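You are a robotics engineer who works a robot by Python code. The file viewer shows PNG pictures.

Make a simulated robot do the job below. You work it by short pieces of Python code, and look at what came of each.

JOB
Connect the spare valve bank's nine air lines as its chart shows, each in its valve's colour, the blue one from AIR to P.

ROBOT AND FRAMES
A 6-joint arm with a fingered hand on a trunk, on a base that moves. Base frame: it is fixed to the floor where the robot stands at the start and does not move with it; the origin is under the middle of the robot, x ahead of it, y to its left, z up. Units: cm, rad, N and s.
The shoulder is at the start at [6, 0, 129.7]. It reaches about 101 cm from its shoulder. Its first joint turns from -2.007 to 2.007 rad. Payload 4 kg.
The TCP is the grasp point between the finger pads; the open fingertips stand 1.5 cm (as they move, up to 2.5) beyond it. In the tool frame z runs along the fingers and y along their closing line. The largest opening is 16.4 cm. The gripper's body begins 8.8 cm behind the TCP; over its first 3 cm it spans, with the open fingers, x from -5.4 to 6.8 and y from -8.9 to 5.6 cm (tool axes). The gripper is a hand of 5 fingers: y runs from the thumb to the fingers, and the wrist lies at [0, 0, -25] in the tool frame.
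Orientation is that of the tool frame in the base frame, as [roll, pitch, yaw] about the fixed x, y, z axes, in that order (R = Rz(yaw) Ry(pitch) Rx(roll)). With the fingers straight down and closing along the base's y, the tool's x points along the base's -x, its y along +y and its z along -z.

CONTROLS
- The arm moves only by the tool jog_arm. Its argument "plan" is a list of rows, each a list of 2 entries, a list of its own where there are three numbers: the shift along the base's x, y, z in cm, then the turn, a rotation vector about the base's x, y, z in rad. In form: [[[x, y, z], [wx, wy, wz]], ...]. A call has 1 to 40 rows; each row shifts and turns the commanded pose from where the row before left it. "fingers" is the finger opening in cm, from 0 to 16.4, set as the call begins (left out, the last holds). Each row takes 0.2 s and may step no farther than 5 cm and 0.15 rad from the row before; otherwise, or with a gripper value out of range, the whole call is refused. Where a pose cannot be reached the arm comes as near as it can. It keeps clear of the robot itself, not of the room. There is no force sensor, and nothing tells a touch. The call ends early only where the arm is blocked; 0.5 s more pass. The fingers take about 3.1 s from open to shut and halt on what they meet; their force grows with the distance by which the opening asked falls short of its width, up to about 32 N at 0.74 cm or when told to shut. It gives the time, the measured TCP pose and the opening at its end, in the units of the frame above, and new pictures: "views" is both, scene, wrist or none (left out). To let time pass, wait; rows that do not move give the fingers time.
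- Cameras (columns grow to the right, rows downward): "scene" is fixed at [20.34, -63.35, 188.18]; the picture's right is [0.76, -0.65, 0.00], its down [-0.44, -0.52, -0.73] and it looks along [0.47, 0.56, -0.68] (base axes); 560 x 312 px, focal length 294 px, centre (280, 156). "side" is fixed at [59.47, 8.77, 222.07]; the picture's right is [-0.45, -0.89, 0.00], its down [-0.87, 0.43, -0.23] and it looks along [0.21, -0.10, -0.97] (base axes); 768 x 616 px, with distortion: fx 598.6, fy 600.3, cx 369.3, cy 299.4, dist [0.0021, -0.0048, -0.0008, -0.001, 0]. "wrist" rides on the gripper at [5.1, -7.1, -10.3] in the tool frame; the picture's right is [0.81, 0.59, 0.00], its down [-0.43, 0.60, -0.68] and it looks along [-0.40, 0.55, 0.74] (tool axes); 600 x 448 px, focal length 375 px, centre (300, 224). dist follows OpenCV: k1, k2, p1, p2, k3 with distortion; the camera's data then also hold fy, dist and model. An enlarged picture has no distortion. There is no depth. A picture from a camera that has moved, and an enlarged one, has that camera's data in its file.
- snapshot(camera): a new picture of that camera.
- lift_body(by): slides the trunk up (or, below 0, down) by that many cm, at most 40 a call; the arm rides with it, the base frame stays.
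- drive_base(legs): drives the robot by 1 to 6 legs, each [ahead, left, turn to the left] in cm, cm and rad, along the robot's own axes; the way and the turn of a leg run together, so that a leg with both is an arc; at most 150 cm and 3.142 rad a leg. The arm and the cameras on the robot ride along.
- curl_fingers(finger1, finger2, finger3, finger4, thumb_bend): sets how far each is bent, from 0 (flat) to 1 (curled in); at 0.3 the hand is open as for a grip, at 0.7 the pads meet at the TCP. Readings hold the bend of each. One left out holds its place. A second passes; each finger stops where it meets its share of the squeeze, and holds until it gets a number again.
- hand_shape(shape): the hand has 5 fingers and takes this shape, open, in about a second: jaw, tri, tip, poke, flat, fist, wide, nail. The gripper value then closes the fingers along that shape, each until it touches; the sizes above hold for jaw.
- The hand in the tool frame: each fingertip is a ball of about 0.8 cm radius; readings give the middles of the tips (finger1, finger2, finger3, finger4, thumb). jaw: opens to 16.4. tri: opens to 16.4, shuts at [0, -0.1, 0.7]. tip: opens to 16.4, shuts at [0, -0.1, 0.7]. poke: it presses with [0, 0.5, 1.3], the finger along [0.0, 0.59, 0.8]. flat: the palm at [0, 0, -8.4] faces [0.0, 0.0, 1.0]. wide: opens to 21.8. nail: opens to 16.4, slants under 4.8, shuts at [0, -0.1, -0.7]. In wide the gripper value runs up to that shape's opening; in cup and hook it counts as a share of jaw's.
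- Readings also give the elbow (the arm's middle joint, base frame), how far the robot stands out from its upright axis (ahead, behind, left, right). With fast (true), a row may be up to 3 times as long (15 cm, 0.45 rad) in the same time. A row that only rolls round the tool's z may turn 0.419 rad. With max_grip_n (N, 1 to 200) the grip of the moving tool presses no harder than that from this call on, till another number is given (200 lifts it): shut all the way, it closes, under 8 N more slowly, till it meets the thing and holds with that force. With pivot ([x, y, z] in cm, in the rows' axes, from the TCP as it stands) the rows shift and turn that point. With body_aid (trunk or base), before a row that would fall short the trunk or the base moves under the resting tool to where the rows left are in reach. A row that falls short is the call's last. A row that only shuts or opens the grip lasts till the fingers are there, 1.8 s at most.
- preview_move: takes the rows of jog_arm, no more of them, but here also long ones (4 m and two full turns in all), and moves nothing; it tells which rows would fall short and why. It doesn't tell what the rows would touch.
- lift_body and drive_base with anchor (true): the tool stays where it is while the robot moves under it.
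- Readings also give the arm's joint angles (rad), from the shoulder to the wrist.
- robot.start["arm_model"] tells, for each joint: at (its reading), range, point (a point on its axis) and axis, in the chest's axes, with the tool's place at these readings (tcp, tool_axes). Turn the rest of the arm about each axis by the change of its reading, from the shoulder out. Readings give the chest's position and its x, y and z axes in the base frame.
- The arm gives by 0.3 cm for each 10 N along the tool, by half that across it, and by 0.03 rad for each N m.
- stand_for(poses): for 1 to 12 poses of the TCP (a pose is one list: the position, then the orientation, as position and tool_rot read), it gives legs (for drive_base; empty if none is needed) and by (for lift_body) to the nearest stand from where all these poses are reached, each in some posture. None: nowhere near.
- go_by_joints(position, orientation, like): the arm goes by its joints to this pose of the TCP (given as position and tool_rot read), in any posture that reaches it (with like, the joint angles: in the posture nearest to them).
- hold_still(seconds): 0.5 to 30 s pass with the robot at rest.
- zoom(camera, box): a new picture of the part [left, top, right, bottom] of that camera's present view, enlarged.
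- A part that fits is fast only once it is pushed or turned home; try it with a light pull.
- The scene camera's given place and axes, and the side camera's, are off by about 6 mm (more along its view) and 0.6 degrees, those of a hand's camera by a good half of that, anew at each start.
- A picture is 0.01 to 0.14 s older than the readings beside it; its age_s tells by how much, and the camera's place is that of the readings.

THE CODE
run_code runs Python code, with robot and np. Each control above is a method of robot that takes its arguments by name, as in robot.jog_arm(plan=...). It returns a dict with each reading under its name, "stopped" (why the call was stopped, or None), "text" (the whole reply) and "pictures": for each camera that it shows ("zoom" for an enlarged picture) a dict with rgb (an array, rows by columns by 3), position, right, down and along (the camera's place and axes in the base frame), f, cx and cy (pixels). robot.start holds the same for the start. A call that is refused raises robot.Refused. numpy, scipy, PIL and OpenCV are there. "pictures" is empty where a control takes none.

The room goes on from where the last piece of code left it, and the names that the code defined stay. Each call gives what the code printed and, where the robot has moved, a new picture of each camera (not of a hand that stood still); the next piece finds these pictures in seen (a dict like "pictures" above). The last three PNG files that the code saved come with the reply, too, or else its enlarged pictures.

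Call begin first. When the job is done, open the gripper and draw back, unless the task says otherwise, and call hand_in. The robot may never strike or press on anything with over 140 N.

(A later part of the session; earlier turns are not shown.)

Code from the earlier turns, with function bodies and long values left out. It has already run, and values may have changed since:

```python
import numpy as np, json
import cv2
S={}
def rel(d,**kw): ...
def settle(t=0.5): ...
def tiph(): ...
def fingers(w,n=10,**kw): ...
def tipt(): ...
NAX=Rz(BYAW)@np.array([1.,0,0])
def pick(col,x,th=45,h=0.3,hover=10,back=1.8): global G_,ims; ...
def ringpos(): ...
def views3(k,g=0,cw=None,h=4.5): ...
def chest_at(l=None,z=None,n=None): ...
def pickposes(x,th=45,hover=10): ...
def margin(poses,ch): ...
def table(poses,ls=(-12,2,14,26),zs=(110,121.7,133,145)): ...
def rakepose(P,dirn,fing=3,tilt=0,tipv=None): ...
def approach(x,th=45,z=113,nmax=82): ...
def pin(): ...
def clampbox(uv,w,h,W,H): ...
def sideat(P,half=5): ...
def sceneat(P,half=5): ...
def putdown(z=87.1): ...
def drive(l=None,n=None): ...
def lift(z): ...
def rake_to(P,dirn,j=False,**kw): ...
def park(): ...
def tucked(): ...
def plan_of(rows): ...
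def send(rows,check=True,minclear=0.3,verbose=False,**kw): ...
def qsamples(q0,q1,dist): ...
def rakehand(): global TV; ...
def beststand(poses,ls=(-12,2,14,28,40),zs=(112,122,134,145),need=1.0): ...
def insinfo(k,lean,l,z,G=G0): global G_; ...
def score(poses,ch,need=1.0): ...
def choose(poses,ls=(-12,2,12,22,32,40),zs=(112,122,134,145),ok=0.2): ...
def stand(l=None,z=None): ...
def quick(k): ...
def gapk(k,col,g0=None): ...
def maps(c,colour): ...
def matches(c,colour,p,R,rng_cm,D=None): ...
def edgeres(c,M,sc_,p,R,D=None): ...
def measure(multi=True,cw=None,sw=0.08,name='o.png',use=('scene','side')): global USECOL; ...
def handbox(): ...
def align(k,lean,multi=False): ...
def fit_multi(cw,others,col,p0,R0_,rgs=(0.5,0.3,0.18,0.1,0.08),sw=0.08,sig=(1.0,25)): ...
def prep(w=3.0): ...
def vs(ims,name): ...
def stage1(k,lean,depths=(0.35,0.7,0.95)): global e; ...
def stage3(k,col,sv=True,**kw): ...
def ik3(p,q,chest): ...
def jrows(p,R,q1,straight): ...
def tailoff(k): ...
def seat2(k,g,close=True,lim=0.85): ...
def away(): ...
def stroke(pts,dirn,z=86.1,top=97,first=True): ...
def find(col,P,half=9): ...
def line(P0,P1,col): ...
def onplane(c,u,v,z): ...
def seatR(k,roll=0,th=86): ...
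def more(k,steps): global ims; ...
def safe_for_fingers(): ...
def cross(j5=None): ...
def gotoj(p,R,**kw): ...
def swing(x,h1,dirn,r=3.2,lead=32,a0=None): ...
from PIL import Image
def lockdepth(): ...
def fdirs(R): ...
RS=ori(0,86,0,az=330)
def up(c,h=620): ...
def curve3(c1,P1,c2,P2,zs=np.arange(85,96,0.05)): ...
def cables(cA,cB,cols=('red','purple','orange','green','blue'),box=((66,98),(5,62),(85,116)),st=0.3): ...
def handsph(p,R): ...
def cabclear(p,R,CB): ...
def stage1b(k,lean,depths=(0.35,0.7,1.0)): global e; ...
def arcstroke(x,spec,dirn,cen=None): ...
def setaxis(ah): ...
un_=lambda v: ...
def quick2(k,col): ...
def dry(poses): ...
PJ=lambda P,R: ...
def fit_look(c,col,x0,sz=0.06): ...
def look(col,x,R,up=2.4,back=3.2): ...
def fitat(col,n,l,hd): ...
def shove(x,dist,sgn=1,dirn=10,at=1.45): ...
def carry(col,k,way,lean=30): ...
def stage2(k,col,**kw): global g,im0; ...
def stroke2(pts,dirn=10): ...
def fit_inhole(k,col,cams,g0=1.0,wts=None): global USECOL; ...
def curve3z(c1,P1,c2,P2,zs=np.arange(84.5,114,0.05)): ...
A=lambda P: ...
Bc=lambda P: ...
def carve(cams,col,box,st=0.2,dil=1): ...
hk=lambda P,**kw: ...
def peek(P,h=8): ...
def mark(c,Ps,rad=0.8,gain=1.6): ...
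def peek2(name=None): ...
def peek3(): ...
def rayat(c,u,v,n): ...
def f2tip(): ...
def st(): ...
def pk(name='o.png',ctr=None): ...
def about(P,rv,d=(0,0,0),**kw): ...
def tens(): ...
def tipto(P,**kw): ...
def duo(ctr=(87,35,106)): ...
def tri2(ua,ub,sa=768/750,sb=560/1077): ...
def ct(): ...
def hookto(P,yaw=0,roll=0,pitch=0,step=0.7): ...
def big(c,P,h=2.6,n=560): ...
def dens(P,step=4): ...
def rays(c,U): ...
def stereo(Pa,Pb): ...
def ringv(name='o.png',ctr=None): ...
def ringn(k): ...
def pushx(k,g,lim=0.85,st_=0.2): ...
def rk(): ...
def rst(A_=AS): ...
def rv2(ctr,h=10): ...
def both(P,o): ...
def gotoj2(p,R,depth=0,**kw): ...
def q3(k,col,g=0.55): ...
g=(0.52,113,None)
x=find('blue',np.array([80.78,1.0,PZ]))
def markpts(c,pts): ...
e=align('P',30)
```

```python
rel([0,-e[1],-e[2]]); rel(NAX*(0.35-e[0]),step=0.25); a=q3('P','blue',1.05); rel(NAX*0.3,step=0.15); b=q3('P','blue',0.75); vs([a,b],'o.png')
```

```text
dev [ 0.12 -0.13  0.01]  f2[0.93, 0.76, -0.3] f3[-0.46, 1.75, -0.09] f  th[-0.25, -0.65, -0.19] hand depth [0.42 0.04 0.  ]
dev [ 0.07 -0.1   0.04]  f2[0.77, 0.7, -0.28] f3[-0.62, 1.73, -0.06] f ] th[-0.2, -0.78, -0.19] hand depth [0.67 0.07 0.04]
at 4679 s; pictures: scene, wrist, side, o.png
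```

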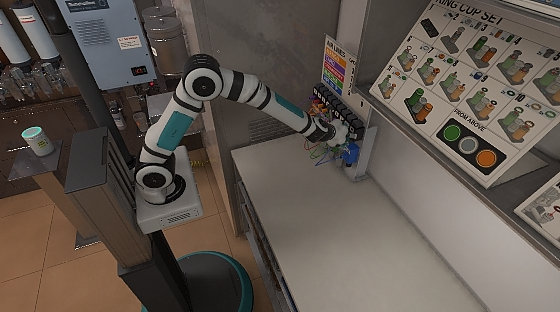

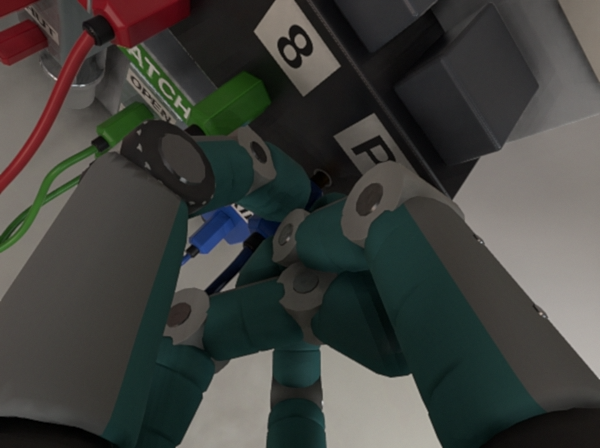

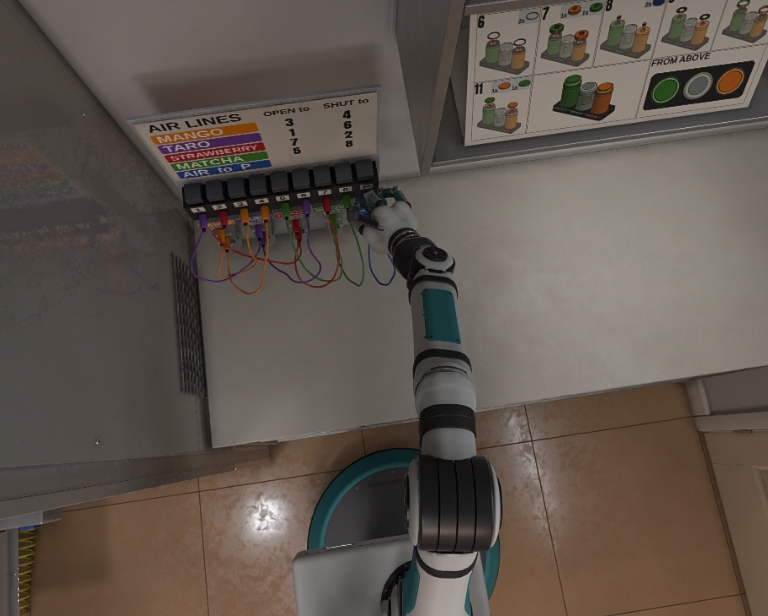

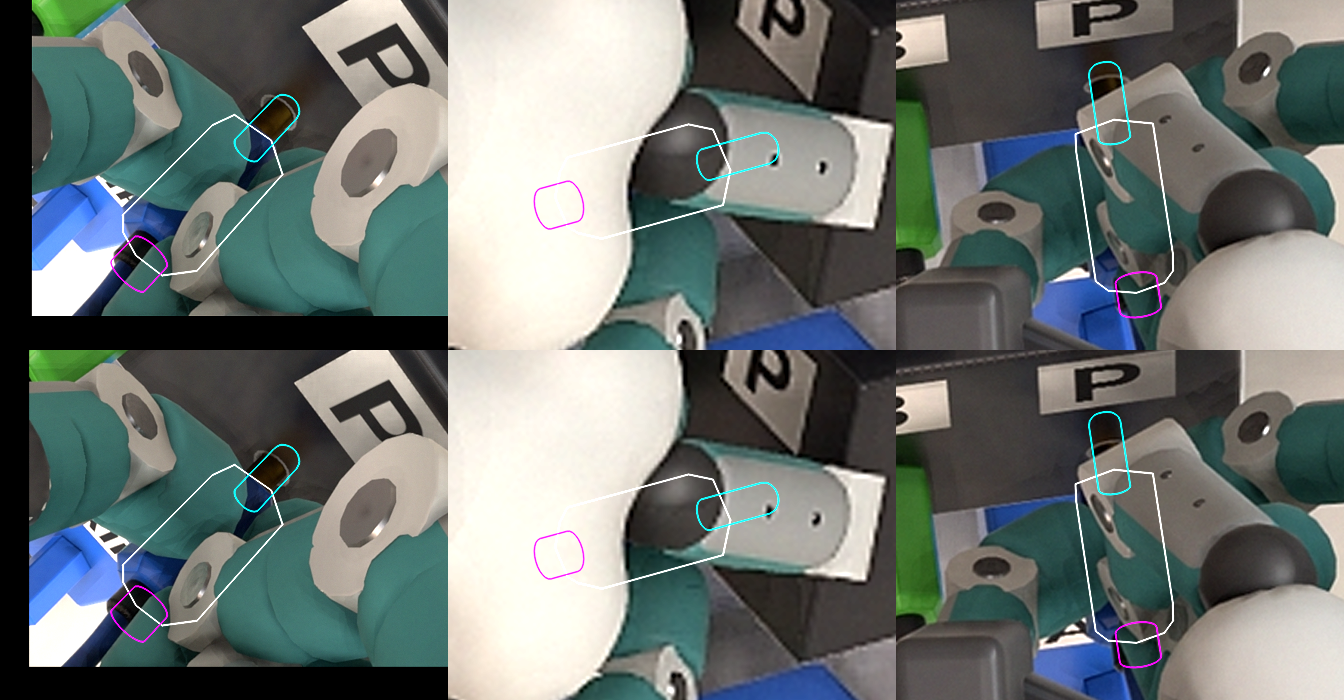

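```python
rel([0,-0.08,-0.02]); rel(NAX*0.22,step=0.11); b=q3('P','blue',0.55); vs([b],'o.png')
```

```text
dev [ 0.06 -0.09 -0.06]  f2[0.77, 0.7, -0.28] f3[-0.62, 1.73, -0.06] f ] th[-0.23, -0.69, -0.2] hand depth [ 0.87  0.01 -0.08]
at 4680 s; pictures: scene, wrist, side, o.png
```

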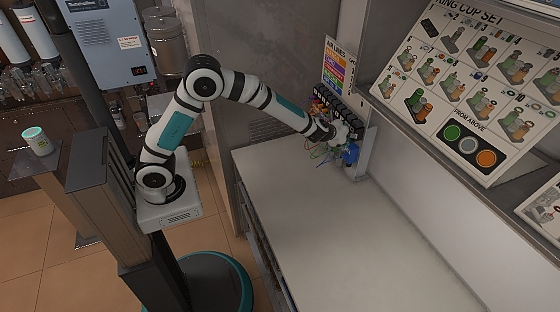

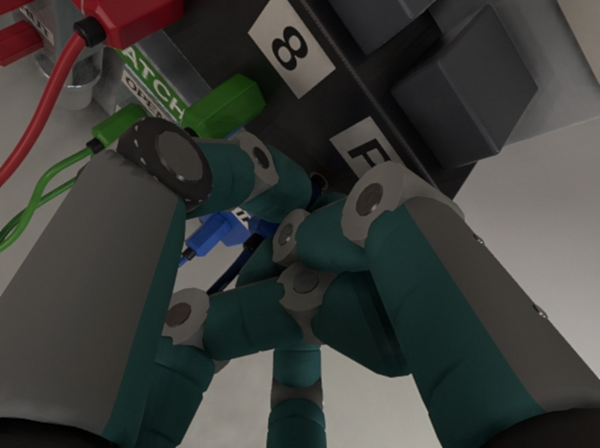

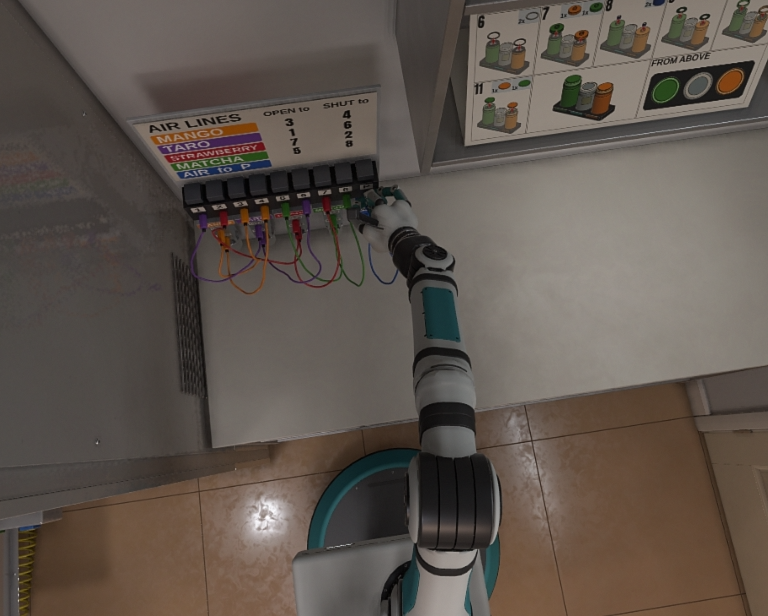

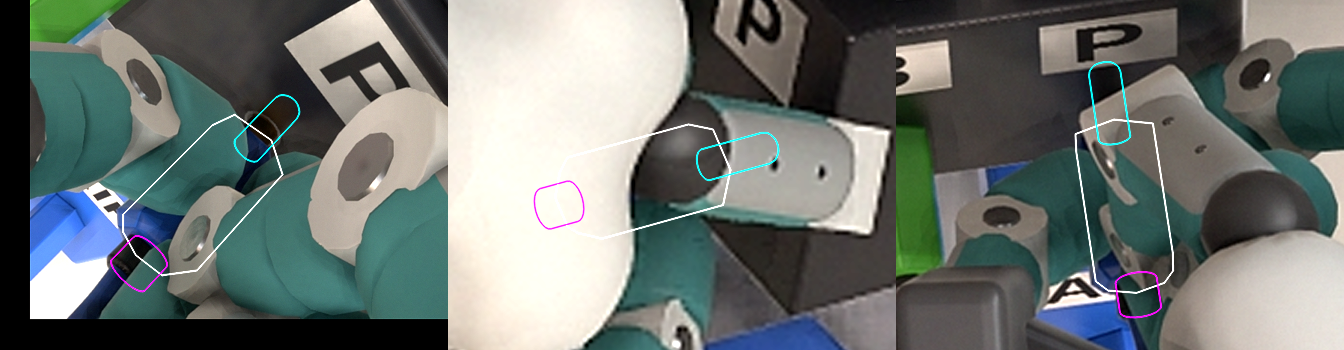

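```python
rel([0,-0.04,0.03]);settle()
stage2('P','blue',R=RS)
```

```text
f1[-1.2, 0.81, -2.63] f2[1.64, 1.18, 0.12] f3[-0.84, 2.6, 0.49] f4[2.21, -0.0, -5.18] th[-0.78, -2.37, 0.04] [-0.03 -0.15 -0.02]
gap P (np.float64(0.61), 76, array([  2.3,  -0.9, -30.6]))
no holes
ring [-5.5  -0.04  0.02] [ 0.047  0.557  0.     2.131 -0.089 -1.044  2.152]
no holes
ring [-2.6  -0.07  0.03] [-0.25 -0.23  0.06] f1[2.75, -0.84, 0.73] f2[1.58, 2.2, 0.51] f3[-1.57, 2.24, 0.63] f4[-2.68, -0.88, 0.66] th[-0.06, -2.83, 0.72]
at 4709 s; pictures: scene, wrist, side, o.png
```

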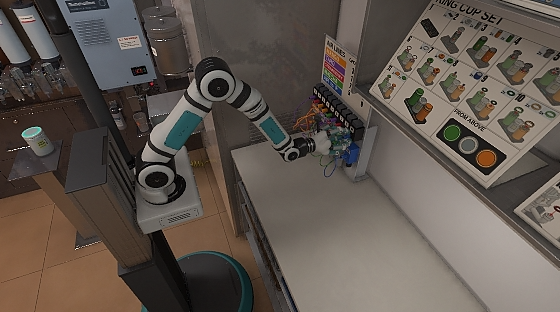

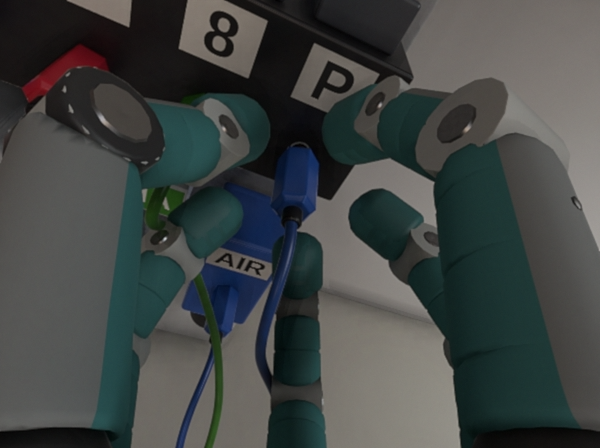

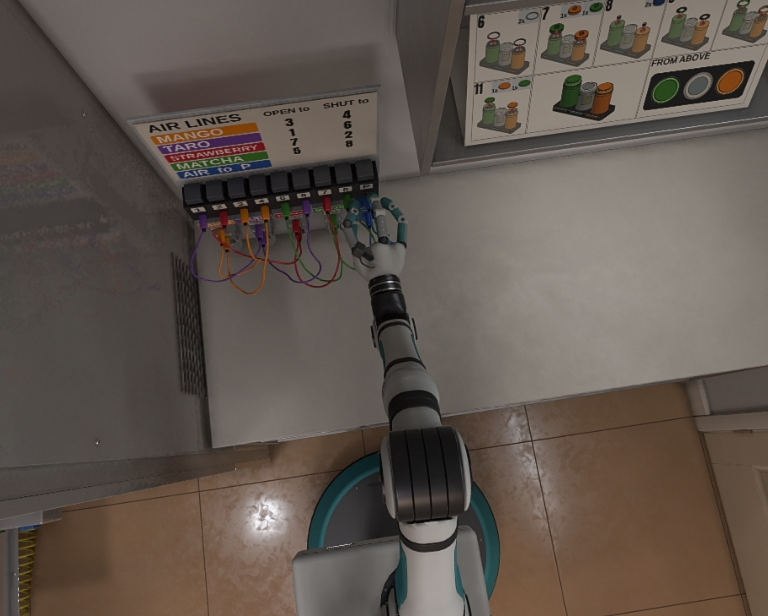

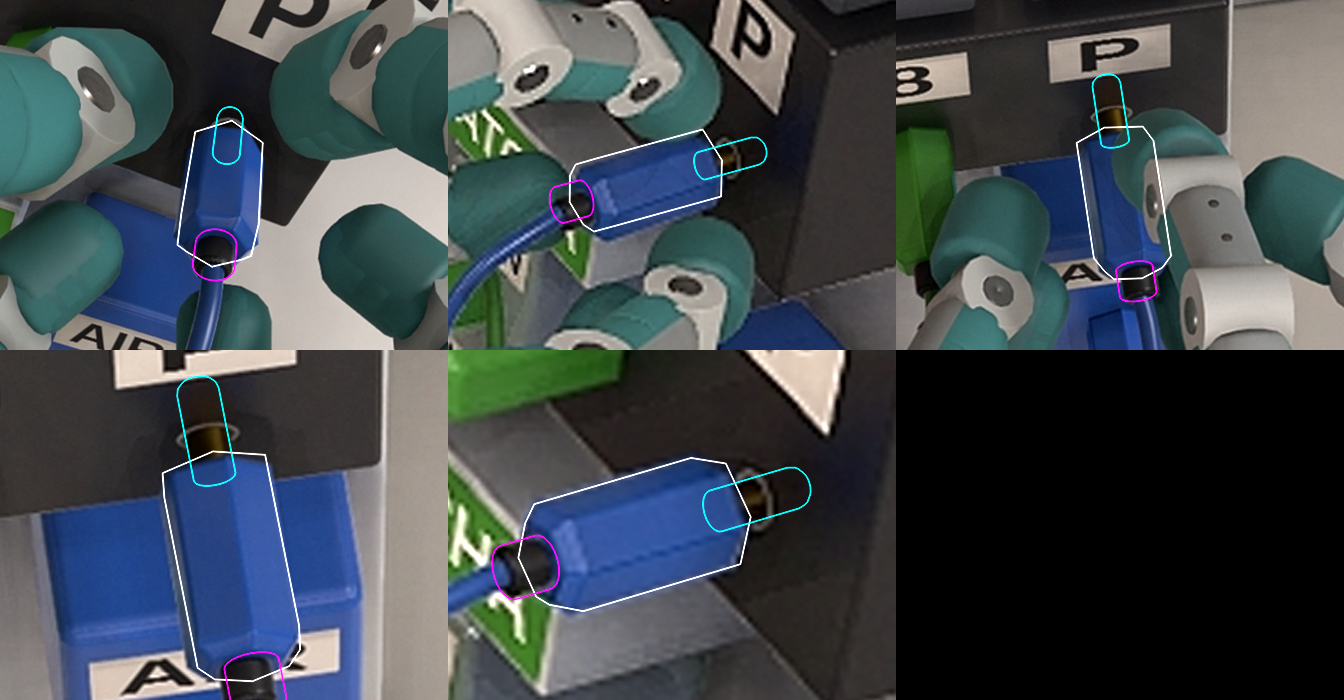

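```python
fingers(0,10,max_grip_n=200);T=np.array(S['r']['fingertips']);print(np.hypot(T[:,0],T[:,1]).round(2),tailoff('P'),tipt(),ringn('P'),(S['p']-S['cp']).round(2))
vs([np.hstack(views3('P',g[0]))[50:400]],'o.png')
```

```text
[1.29 1.51 1.48 0.95 1.05] (array([-0.084,  0.504]), array([0.436, 0.058, 1.096])) f1[0.82, -1.0, 0.66] f2[1.51, -0.08, 0.34] f3[1.04, 1.06, 0.12] f4[-0.38, 0.87, 0.03] th[-0.05, -1.05, 0.56] -2.5478587384248783 [-0.13  0.12  0.18]
at 4713 s; pictures: scene, wrist, side, o.png
```

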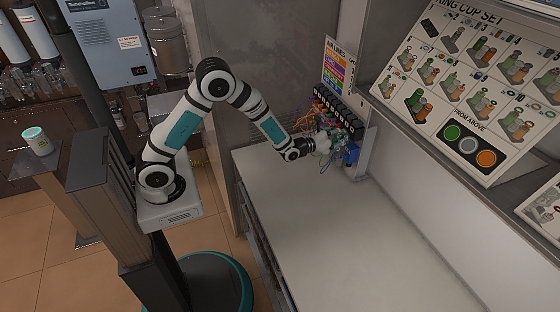

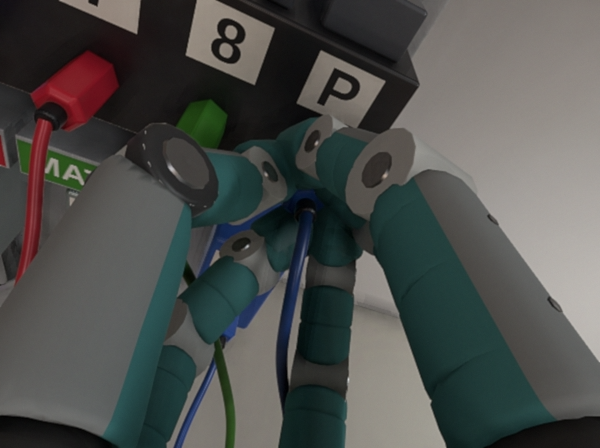

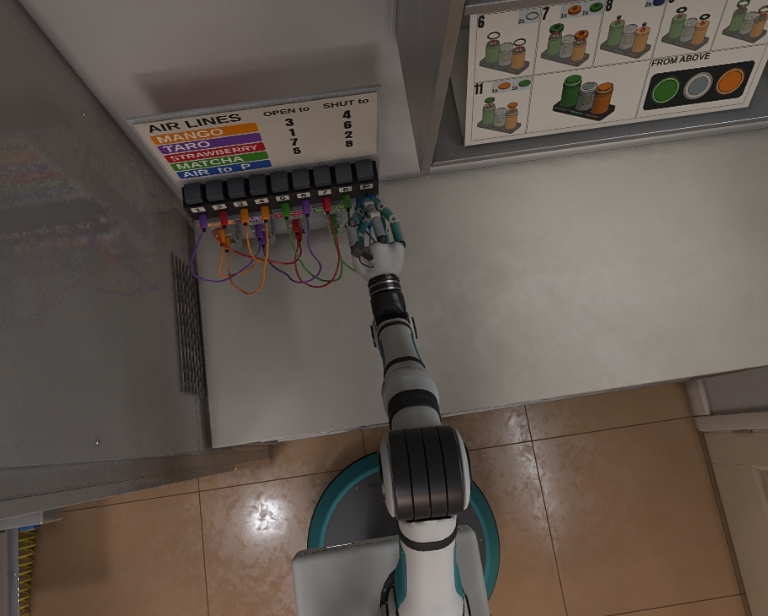

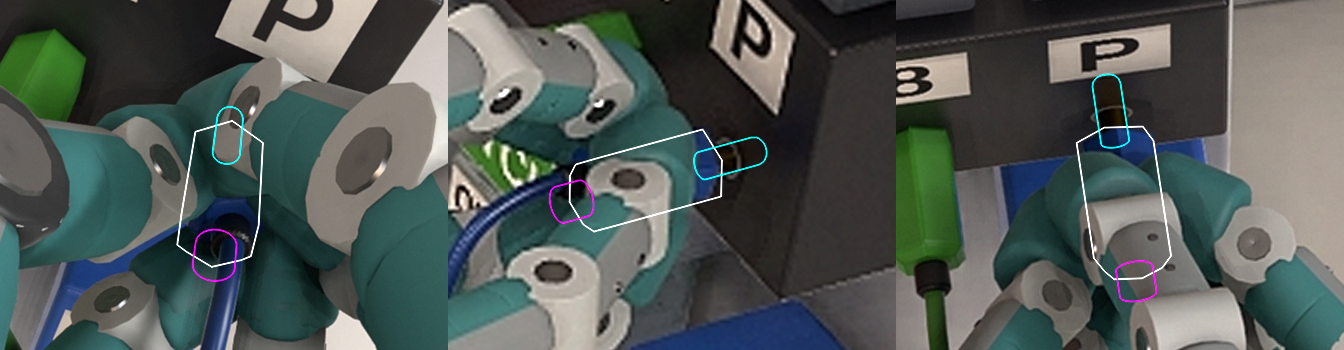

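```python
rel([0,0.03,-0.3],step=0.15);settle();T=np.array(S['r']['fingertips']);print(np.hypot(T[:,0],T[:,1]).round(2),tailoff('P'),tipt(),ringn('P'),(S['p']-S['cp']).round(2))
vs([np.hstack(views3('P',g[0]))[50:400]],'o.png')
```

```text
[1.41 1.64 1.46 1.06 1.05] (array([0.098, 0.515]), array([0.484, 0.031, 1.129])) f1[0.85, -1.12, 0.6] f2[1.62, -0.27, 0.22] f3[1.1, 0.96, 0.04] f4[-0.28, 1.02, 0.02] th[-0.05, -1.05, 0.56] -2.5973170237020753 [-0.18  0.27  0.43]
at 4714 s; pictures: scene, wrist, side, o.png
```

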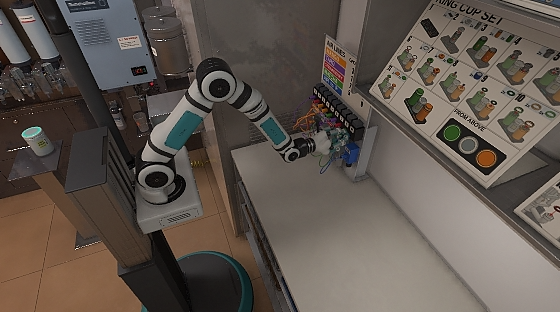

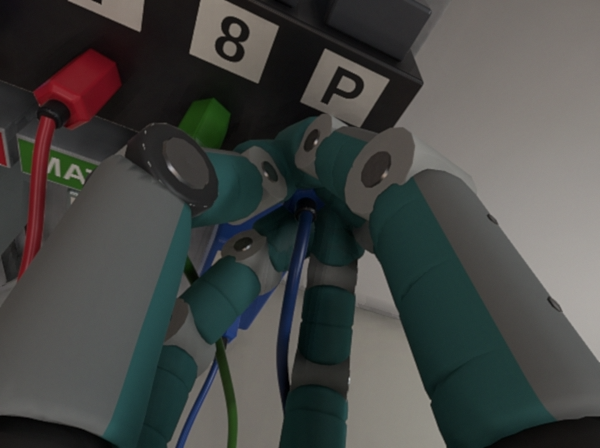

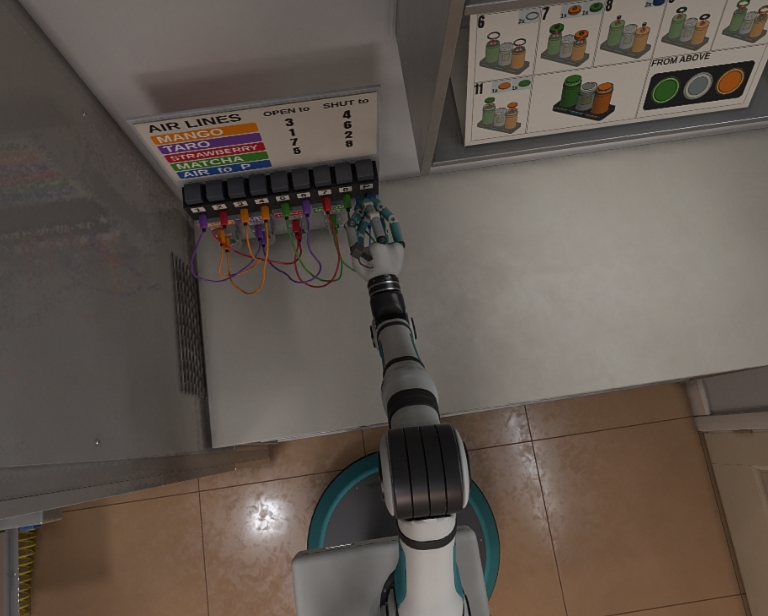

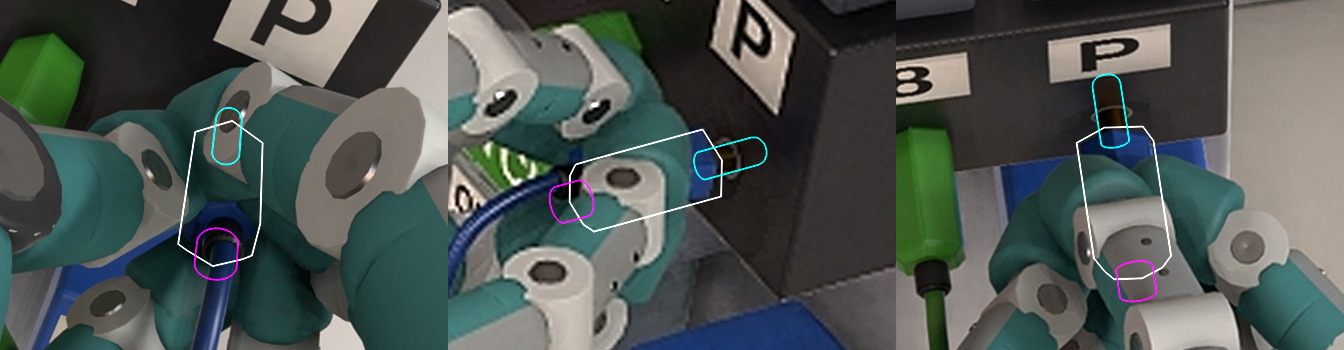

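```python
rel([0,0.0,0.3],step=0.15);settle();print((S['p']-S['cp']).round(2))
fingers(3.2,8);settle();print(tipt(),(S['p']-S['cp']).round(2))
vs([np.hstack(views3('P',g[0]))[50:400]],'o.png')
```

```text
[-0.06  0.15  0.16]
f1[2.33, -0.83, 0.75] f2[1.43, 1.95, 0.64] f3[-1.41, 1.99, 0.69] f4[-2.17, -0.66, 0.6] th[0.04, -2.34, 0.76] [-0.18  0.04  0.1 ]
at 4718 s; pictures: scene, wrist, side, o.png
```

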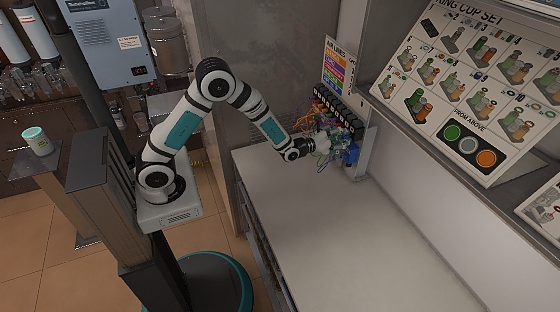

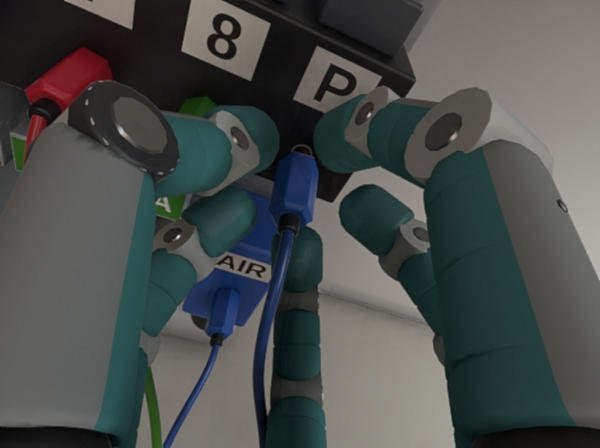

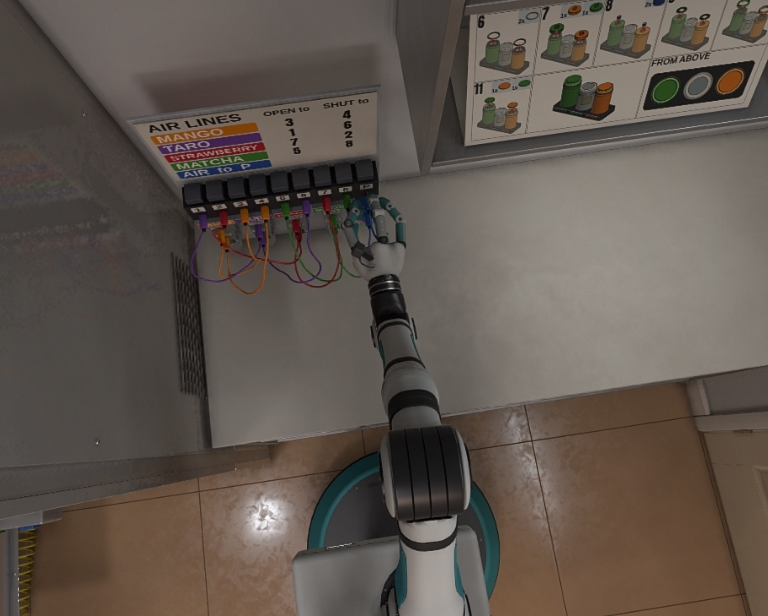

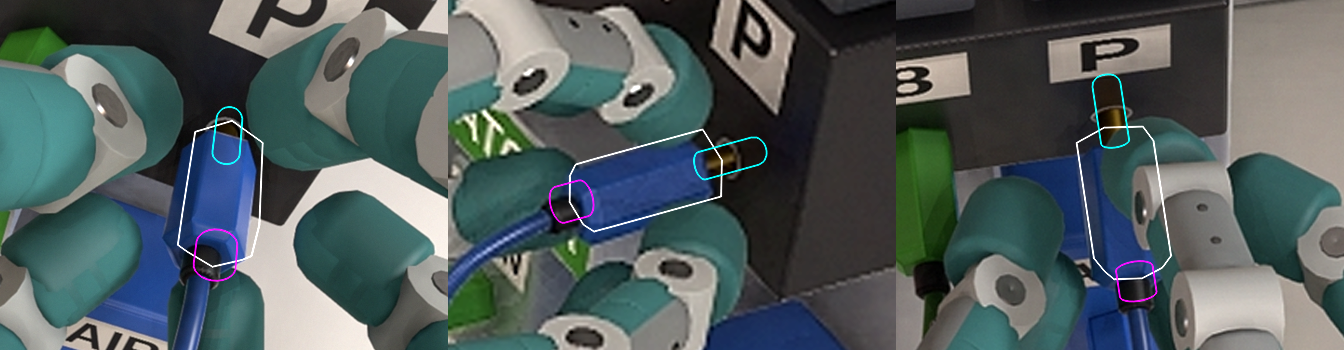

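```python
fingers(0,12,max_grip_n=10);settle();T=np.array(S['r']['fingertips']);print(np.hypot(T[:,0],T[:,1]).round(2),tailoff('P'),tipt(),ringn('P'),(S['p']-S['cp']).round(2))
vs([np.hstack(views3('P',0.85))[50:400]],'o.png')
```

```text
[1.12 1.3  1.44 1.3  1.22] (array([ 0.101, -0.076]), array([-0.102,  0.098,  1.275])) f1[1.06, -0.35, 0.64] f2[0.74, 1.07, 0.69] f3[-0.85, 1.16, 0.79] f4[-1.24, -0.39, 0.71] th[0.02, -1.22, 0.66] -2.5635517917073827 [-0.15  0.04  0.08]
at 4722 s; pictures: scene, wrist, side, o.png
```

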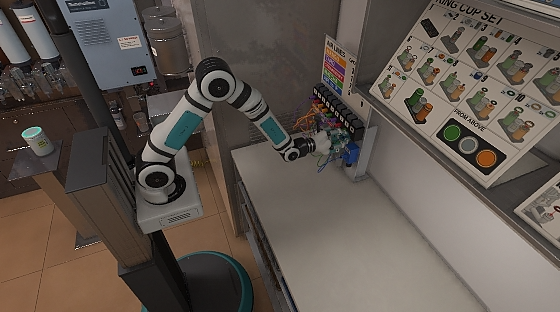

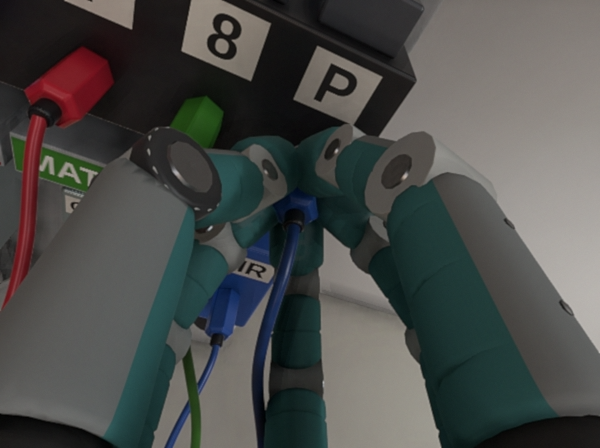

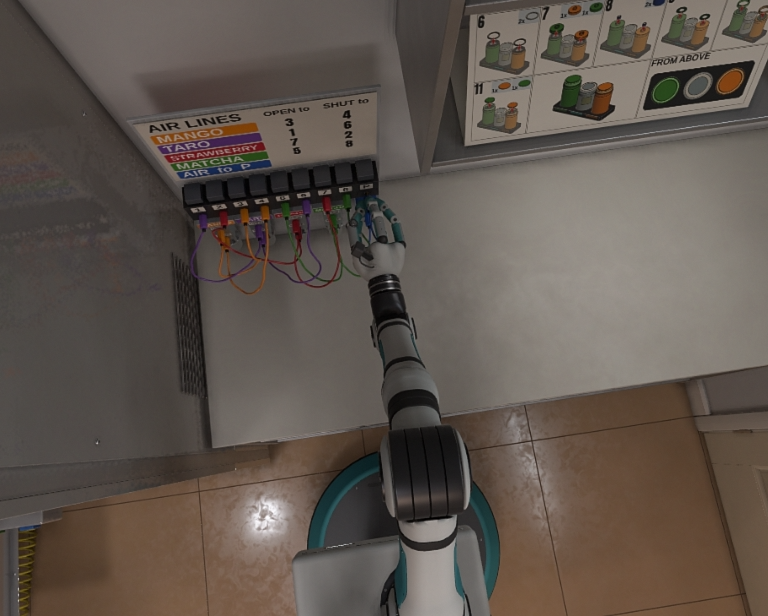

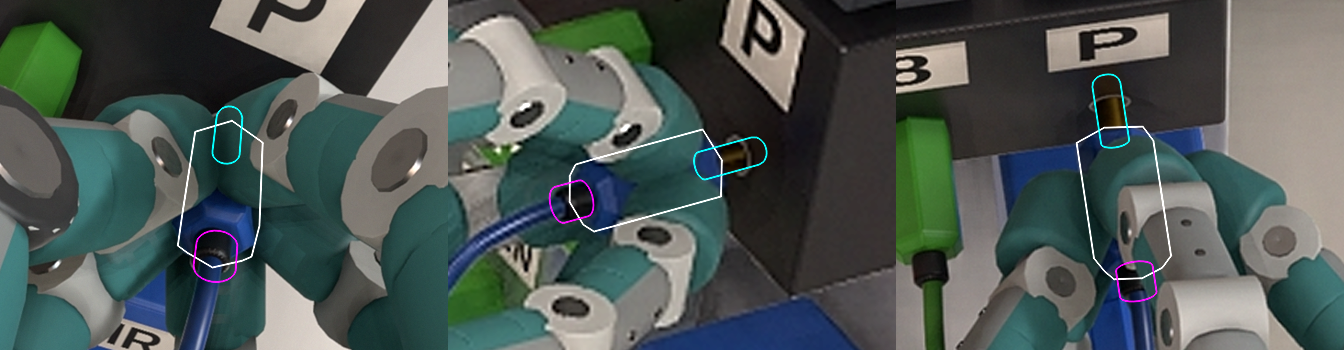

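```python
r00=ringn('P');rel([0,-0.05,0.04]);rel(NAX*0.45,step=0.15);settle();print(round(ringn('P')-r00,2),(S['p']-S['cp']).round(2),tailoff('P')[0].round(2))
for F in (18,200):
    fingers(0,4,max_grip_n=F);T=np.array(S['r']['fingertips']);print(F,np.hypot(T[:,0],T[:,1]).round(2),tailoff('P')[0].round(2),tipt(),round(ringn('P')-r00,2),(S['p']-S['cp']).round(2))
vs([np.hstack(views3('P',0.5))[50:400]],'o.png')
```

```text
0.14 [-0.45  0.01  0.21] [-0.02  0.08]
18 [1.16 1.28 1.37 1.23 1.04] [-0.03  0.05] f1[1.09, -0.41, 0.59] f2[0.78, 1.02, 0.74] f3[-0.91, 1.02, 0.53] f4[-1.16, -0.41, 0.76] th[0.02, -1.04, 0.58] 0.1 [-0.49  0.03  0.14]
200 [1.08 1.22 1.34 1.23 0.99] [-0.06 -0.02] f1[1.02, -0.34, 0.62] f2[0.82, 0.91, 0.65] f3[-0.9, 0.99, 0.54] f4[-1.16, -0.41, 0.76] th[0.01, -0.99, 0.6] 0.17 [-0.42 -0.02  0.11]
at 4727 s; pictures: scene, wrist, side, o.png
```

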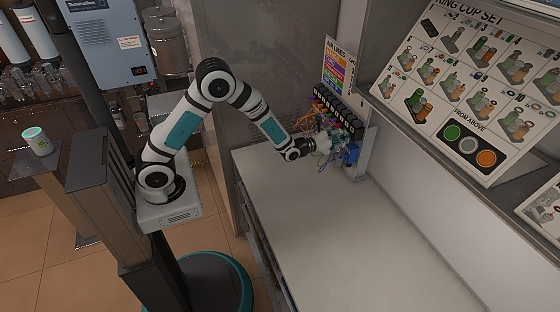

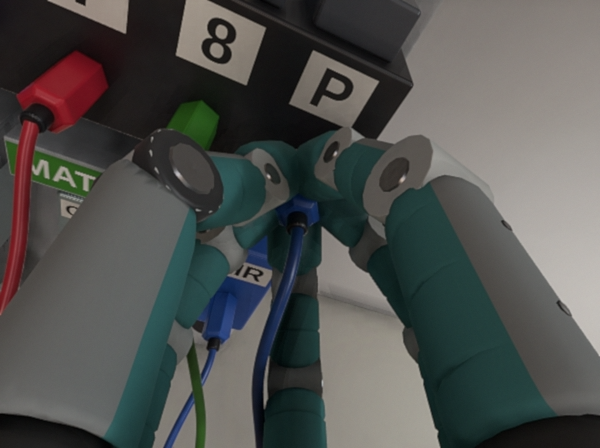

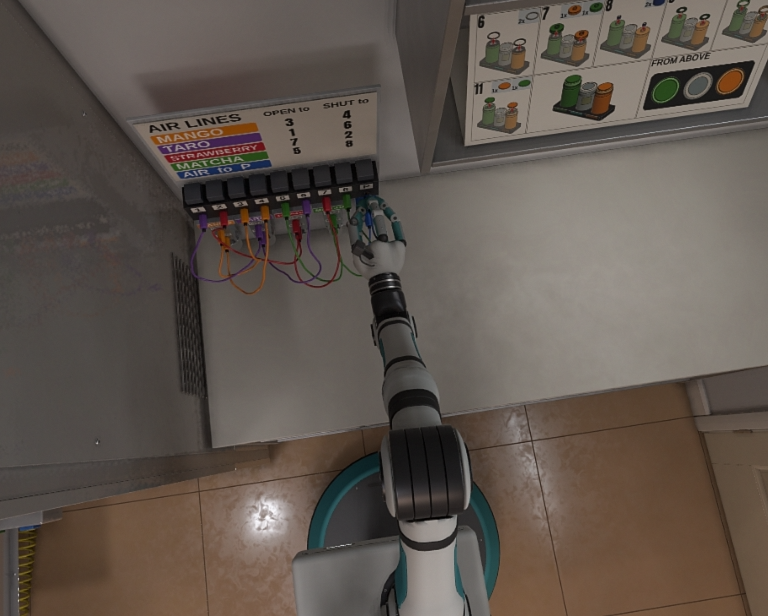

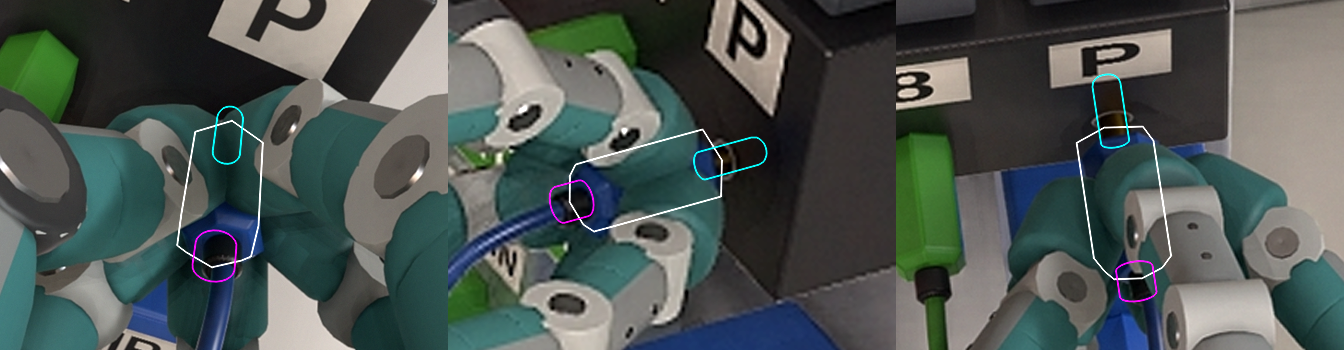

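```python
r0=pushx('P',0.62,lim=0.62)
print((S['p']-S['cp']).round(2),ringn('P'))
vs([np.hstack(views3('P',0.0))[50:400]],'o.png')
```

```text
at [ 97.99  21.64 112.92] dev [-0.77  0.09 -0.01] [0.015 0.004 0.041] q [ 0.04  0.62  0.    2.01 -0.09 -0.99  2.15] None
at [ 98.41  21.62 112.99] dev [-0.74  0.07  0.06] [0.014 0.005 0.04 ] q [ 0.04  0.63  0.    2.   -0.1  -0.98  2.16] None
at [ 98.44  21.63 112.99] dev [-0.91  0.08  0.06] [0.014 0.005 0.04 ] q [ 0.04  0.63  0.    2.   -0.1  -0.98  2.16] None
at [ 98.46  21.64 113.01] dev [-1.09  0.09  0.08] [0.016 0.006 0.039] q [ 0.04  0.63  0.    1.99 -0.09 -0.98  2.16] None
push (moved, give) [(0.12, -0.08), (0.19, -0.21), (0.26, -0.34), (0.66, -0.14), (0.69, -0.31), (0.72, -0.48), (0.73, -0.67)]
rest 0.7 f1[1.02, -0.34, 0.62] f2[0.82, 0.91, 0.65] f3[-0.9, 0.99, 0.54] f4[-1.16, -0.41, 0.76] th[0.01, -0.99, 0.6]
[-0.46  0.1   0.07] -1.693836831133325
at 4735 s; pictures: scene, wrist, side, o.png
```

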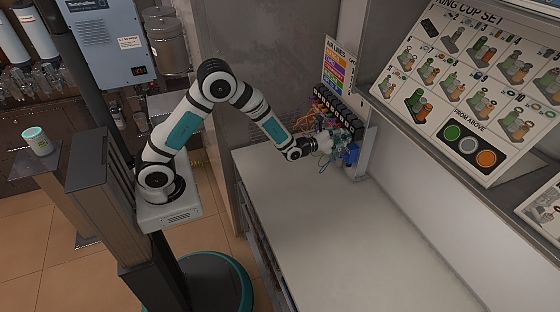

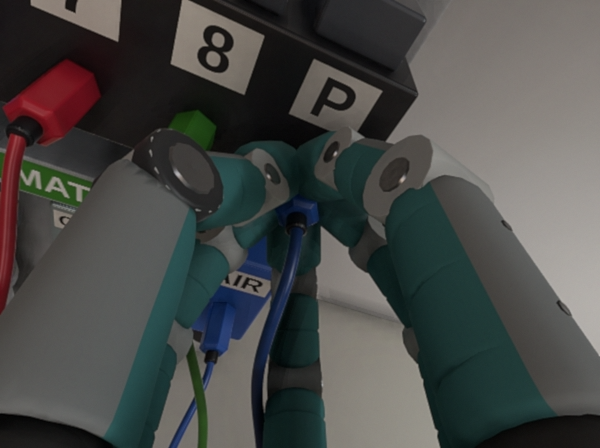

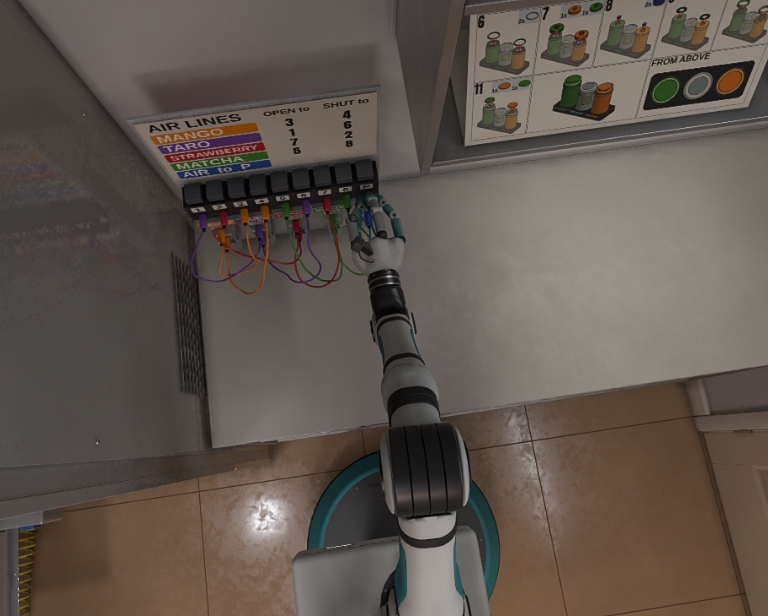

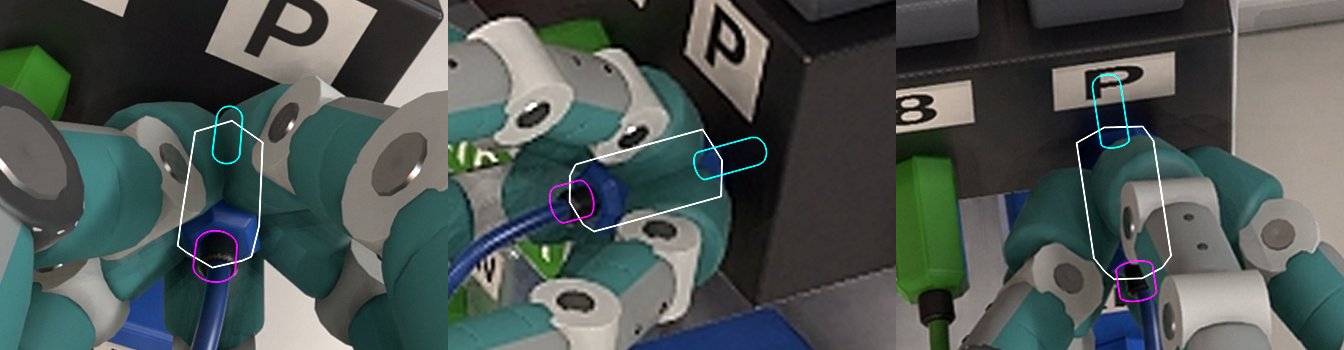

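```python
ra=ringn('P');rel(-NAX*0.66,step=0.15);settle();rb=ringn('P');print('pulled',round(rb-ra,2),(S['p']-S['cp']).round(2))
rel(NAX*0.6,step=0.2);settle();print('pushed',round(ringn('P')-ra,2),(S['p']-S['cp']).round(2));rel(-NAX*0.35,step=0.15);settle();print((S['p']-S['cp']).round(2))
fingers(3.4,8);rel([-3,0,0],step=1.0);settle();print((S['p']-S['cp']).round(2))
cs=sideat(np.array([90,22,108.]),13);cc=sceneat(np.array([90,22,106.]),13)
a,b=[np.clip(c['rgb']*1.4,0,255).astype('u1') for c in (cs,cc)];b=cv2.resize(b,None,fx=1.5,fy=1.5);h=max(a.shape[0],b.shape[0])
Image.fromarray(np.hstack([np.pad(a,((0,h-a.shape[0]),(0,0),(0,0))),np.pad(b,((0,h-b.shape[0]),(0,0),(0,0)))])).save('o.png')
```

```text
pulled -0.03 [ 0.17 -0.12  0.09]
pushed -0.01 [-0.41 -0.13  0.07]
[-0.07 -0.11  0.07]
[-0.13 -0.01  0.16]
at 4743 s; pictures: scene, wrist, side, o.png
```

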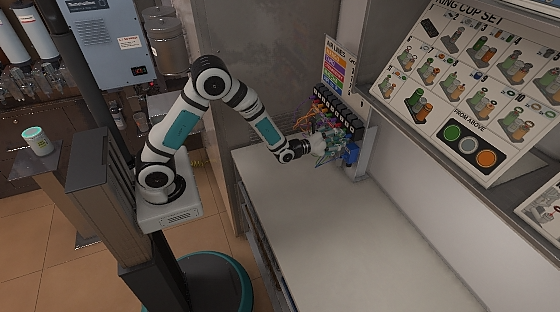

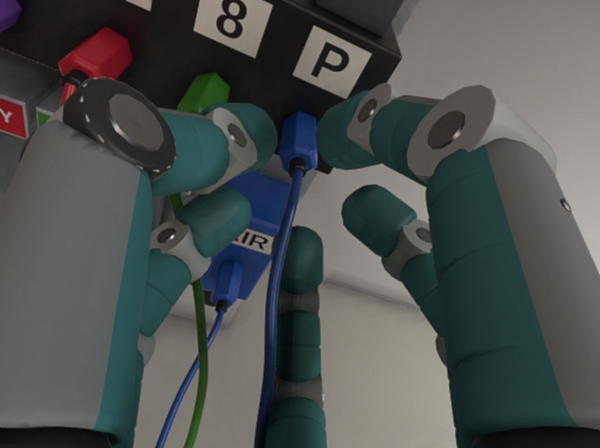

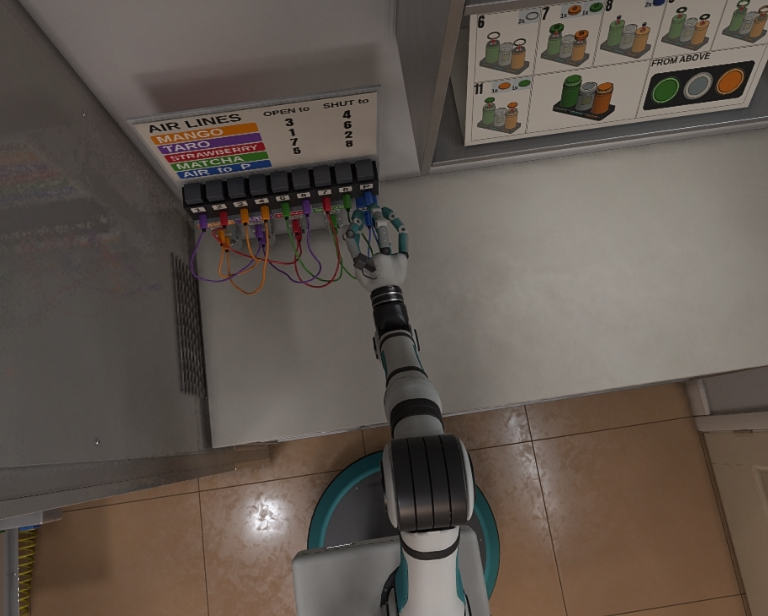

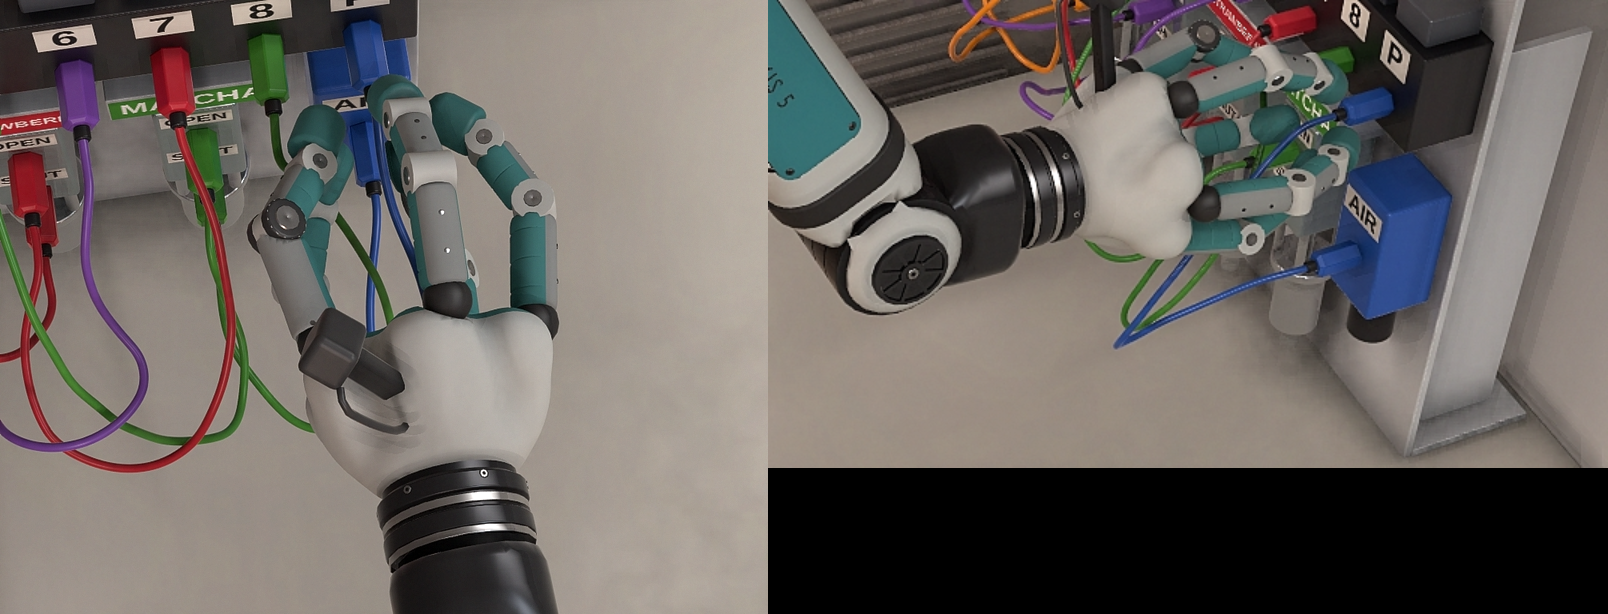

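```python
fingers(4.5,5);rel([-0.5,-0.3,2],step=0.7);settle();print((S['p']-S['cp']).round(2));rel([-0.5,0,2],step=0.7);settle();print((S['p']-S['cp']).round(2))
cs=sideat(np.array([90,22,108.]),13);cc=sceneat(np.array([90,22,109.]),13)
a,b=[np.clip(c['rgb']*1.4,0,255).astype('u1') for c in (cs,cc)];b=cv2.resize(b,None,fx=1.5,fy=1.5);h=max(a.shape[0],b.shape[0])
Image.fromarray(np.hstack([np.pad(a,((0,h-a.shape[0]),(0,0),(0,0))),np.pad(b,((0,h-b.shape[0]),(0,0),(0,0)))])).save('o.png')
```

```text
[-0.21 -0.09  0.22]
[-0.23 -0.28  0.21]
at 4748 s; pictures: scene, wrist, side, o.png
```

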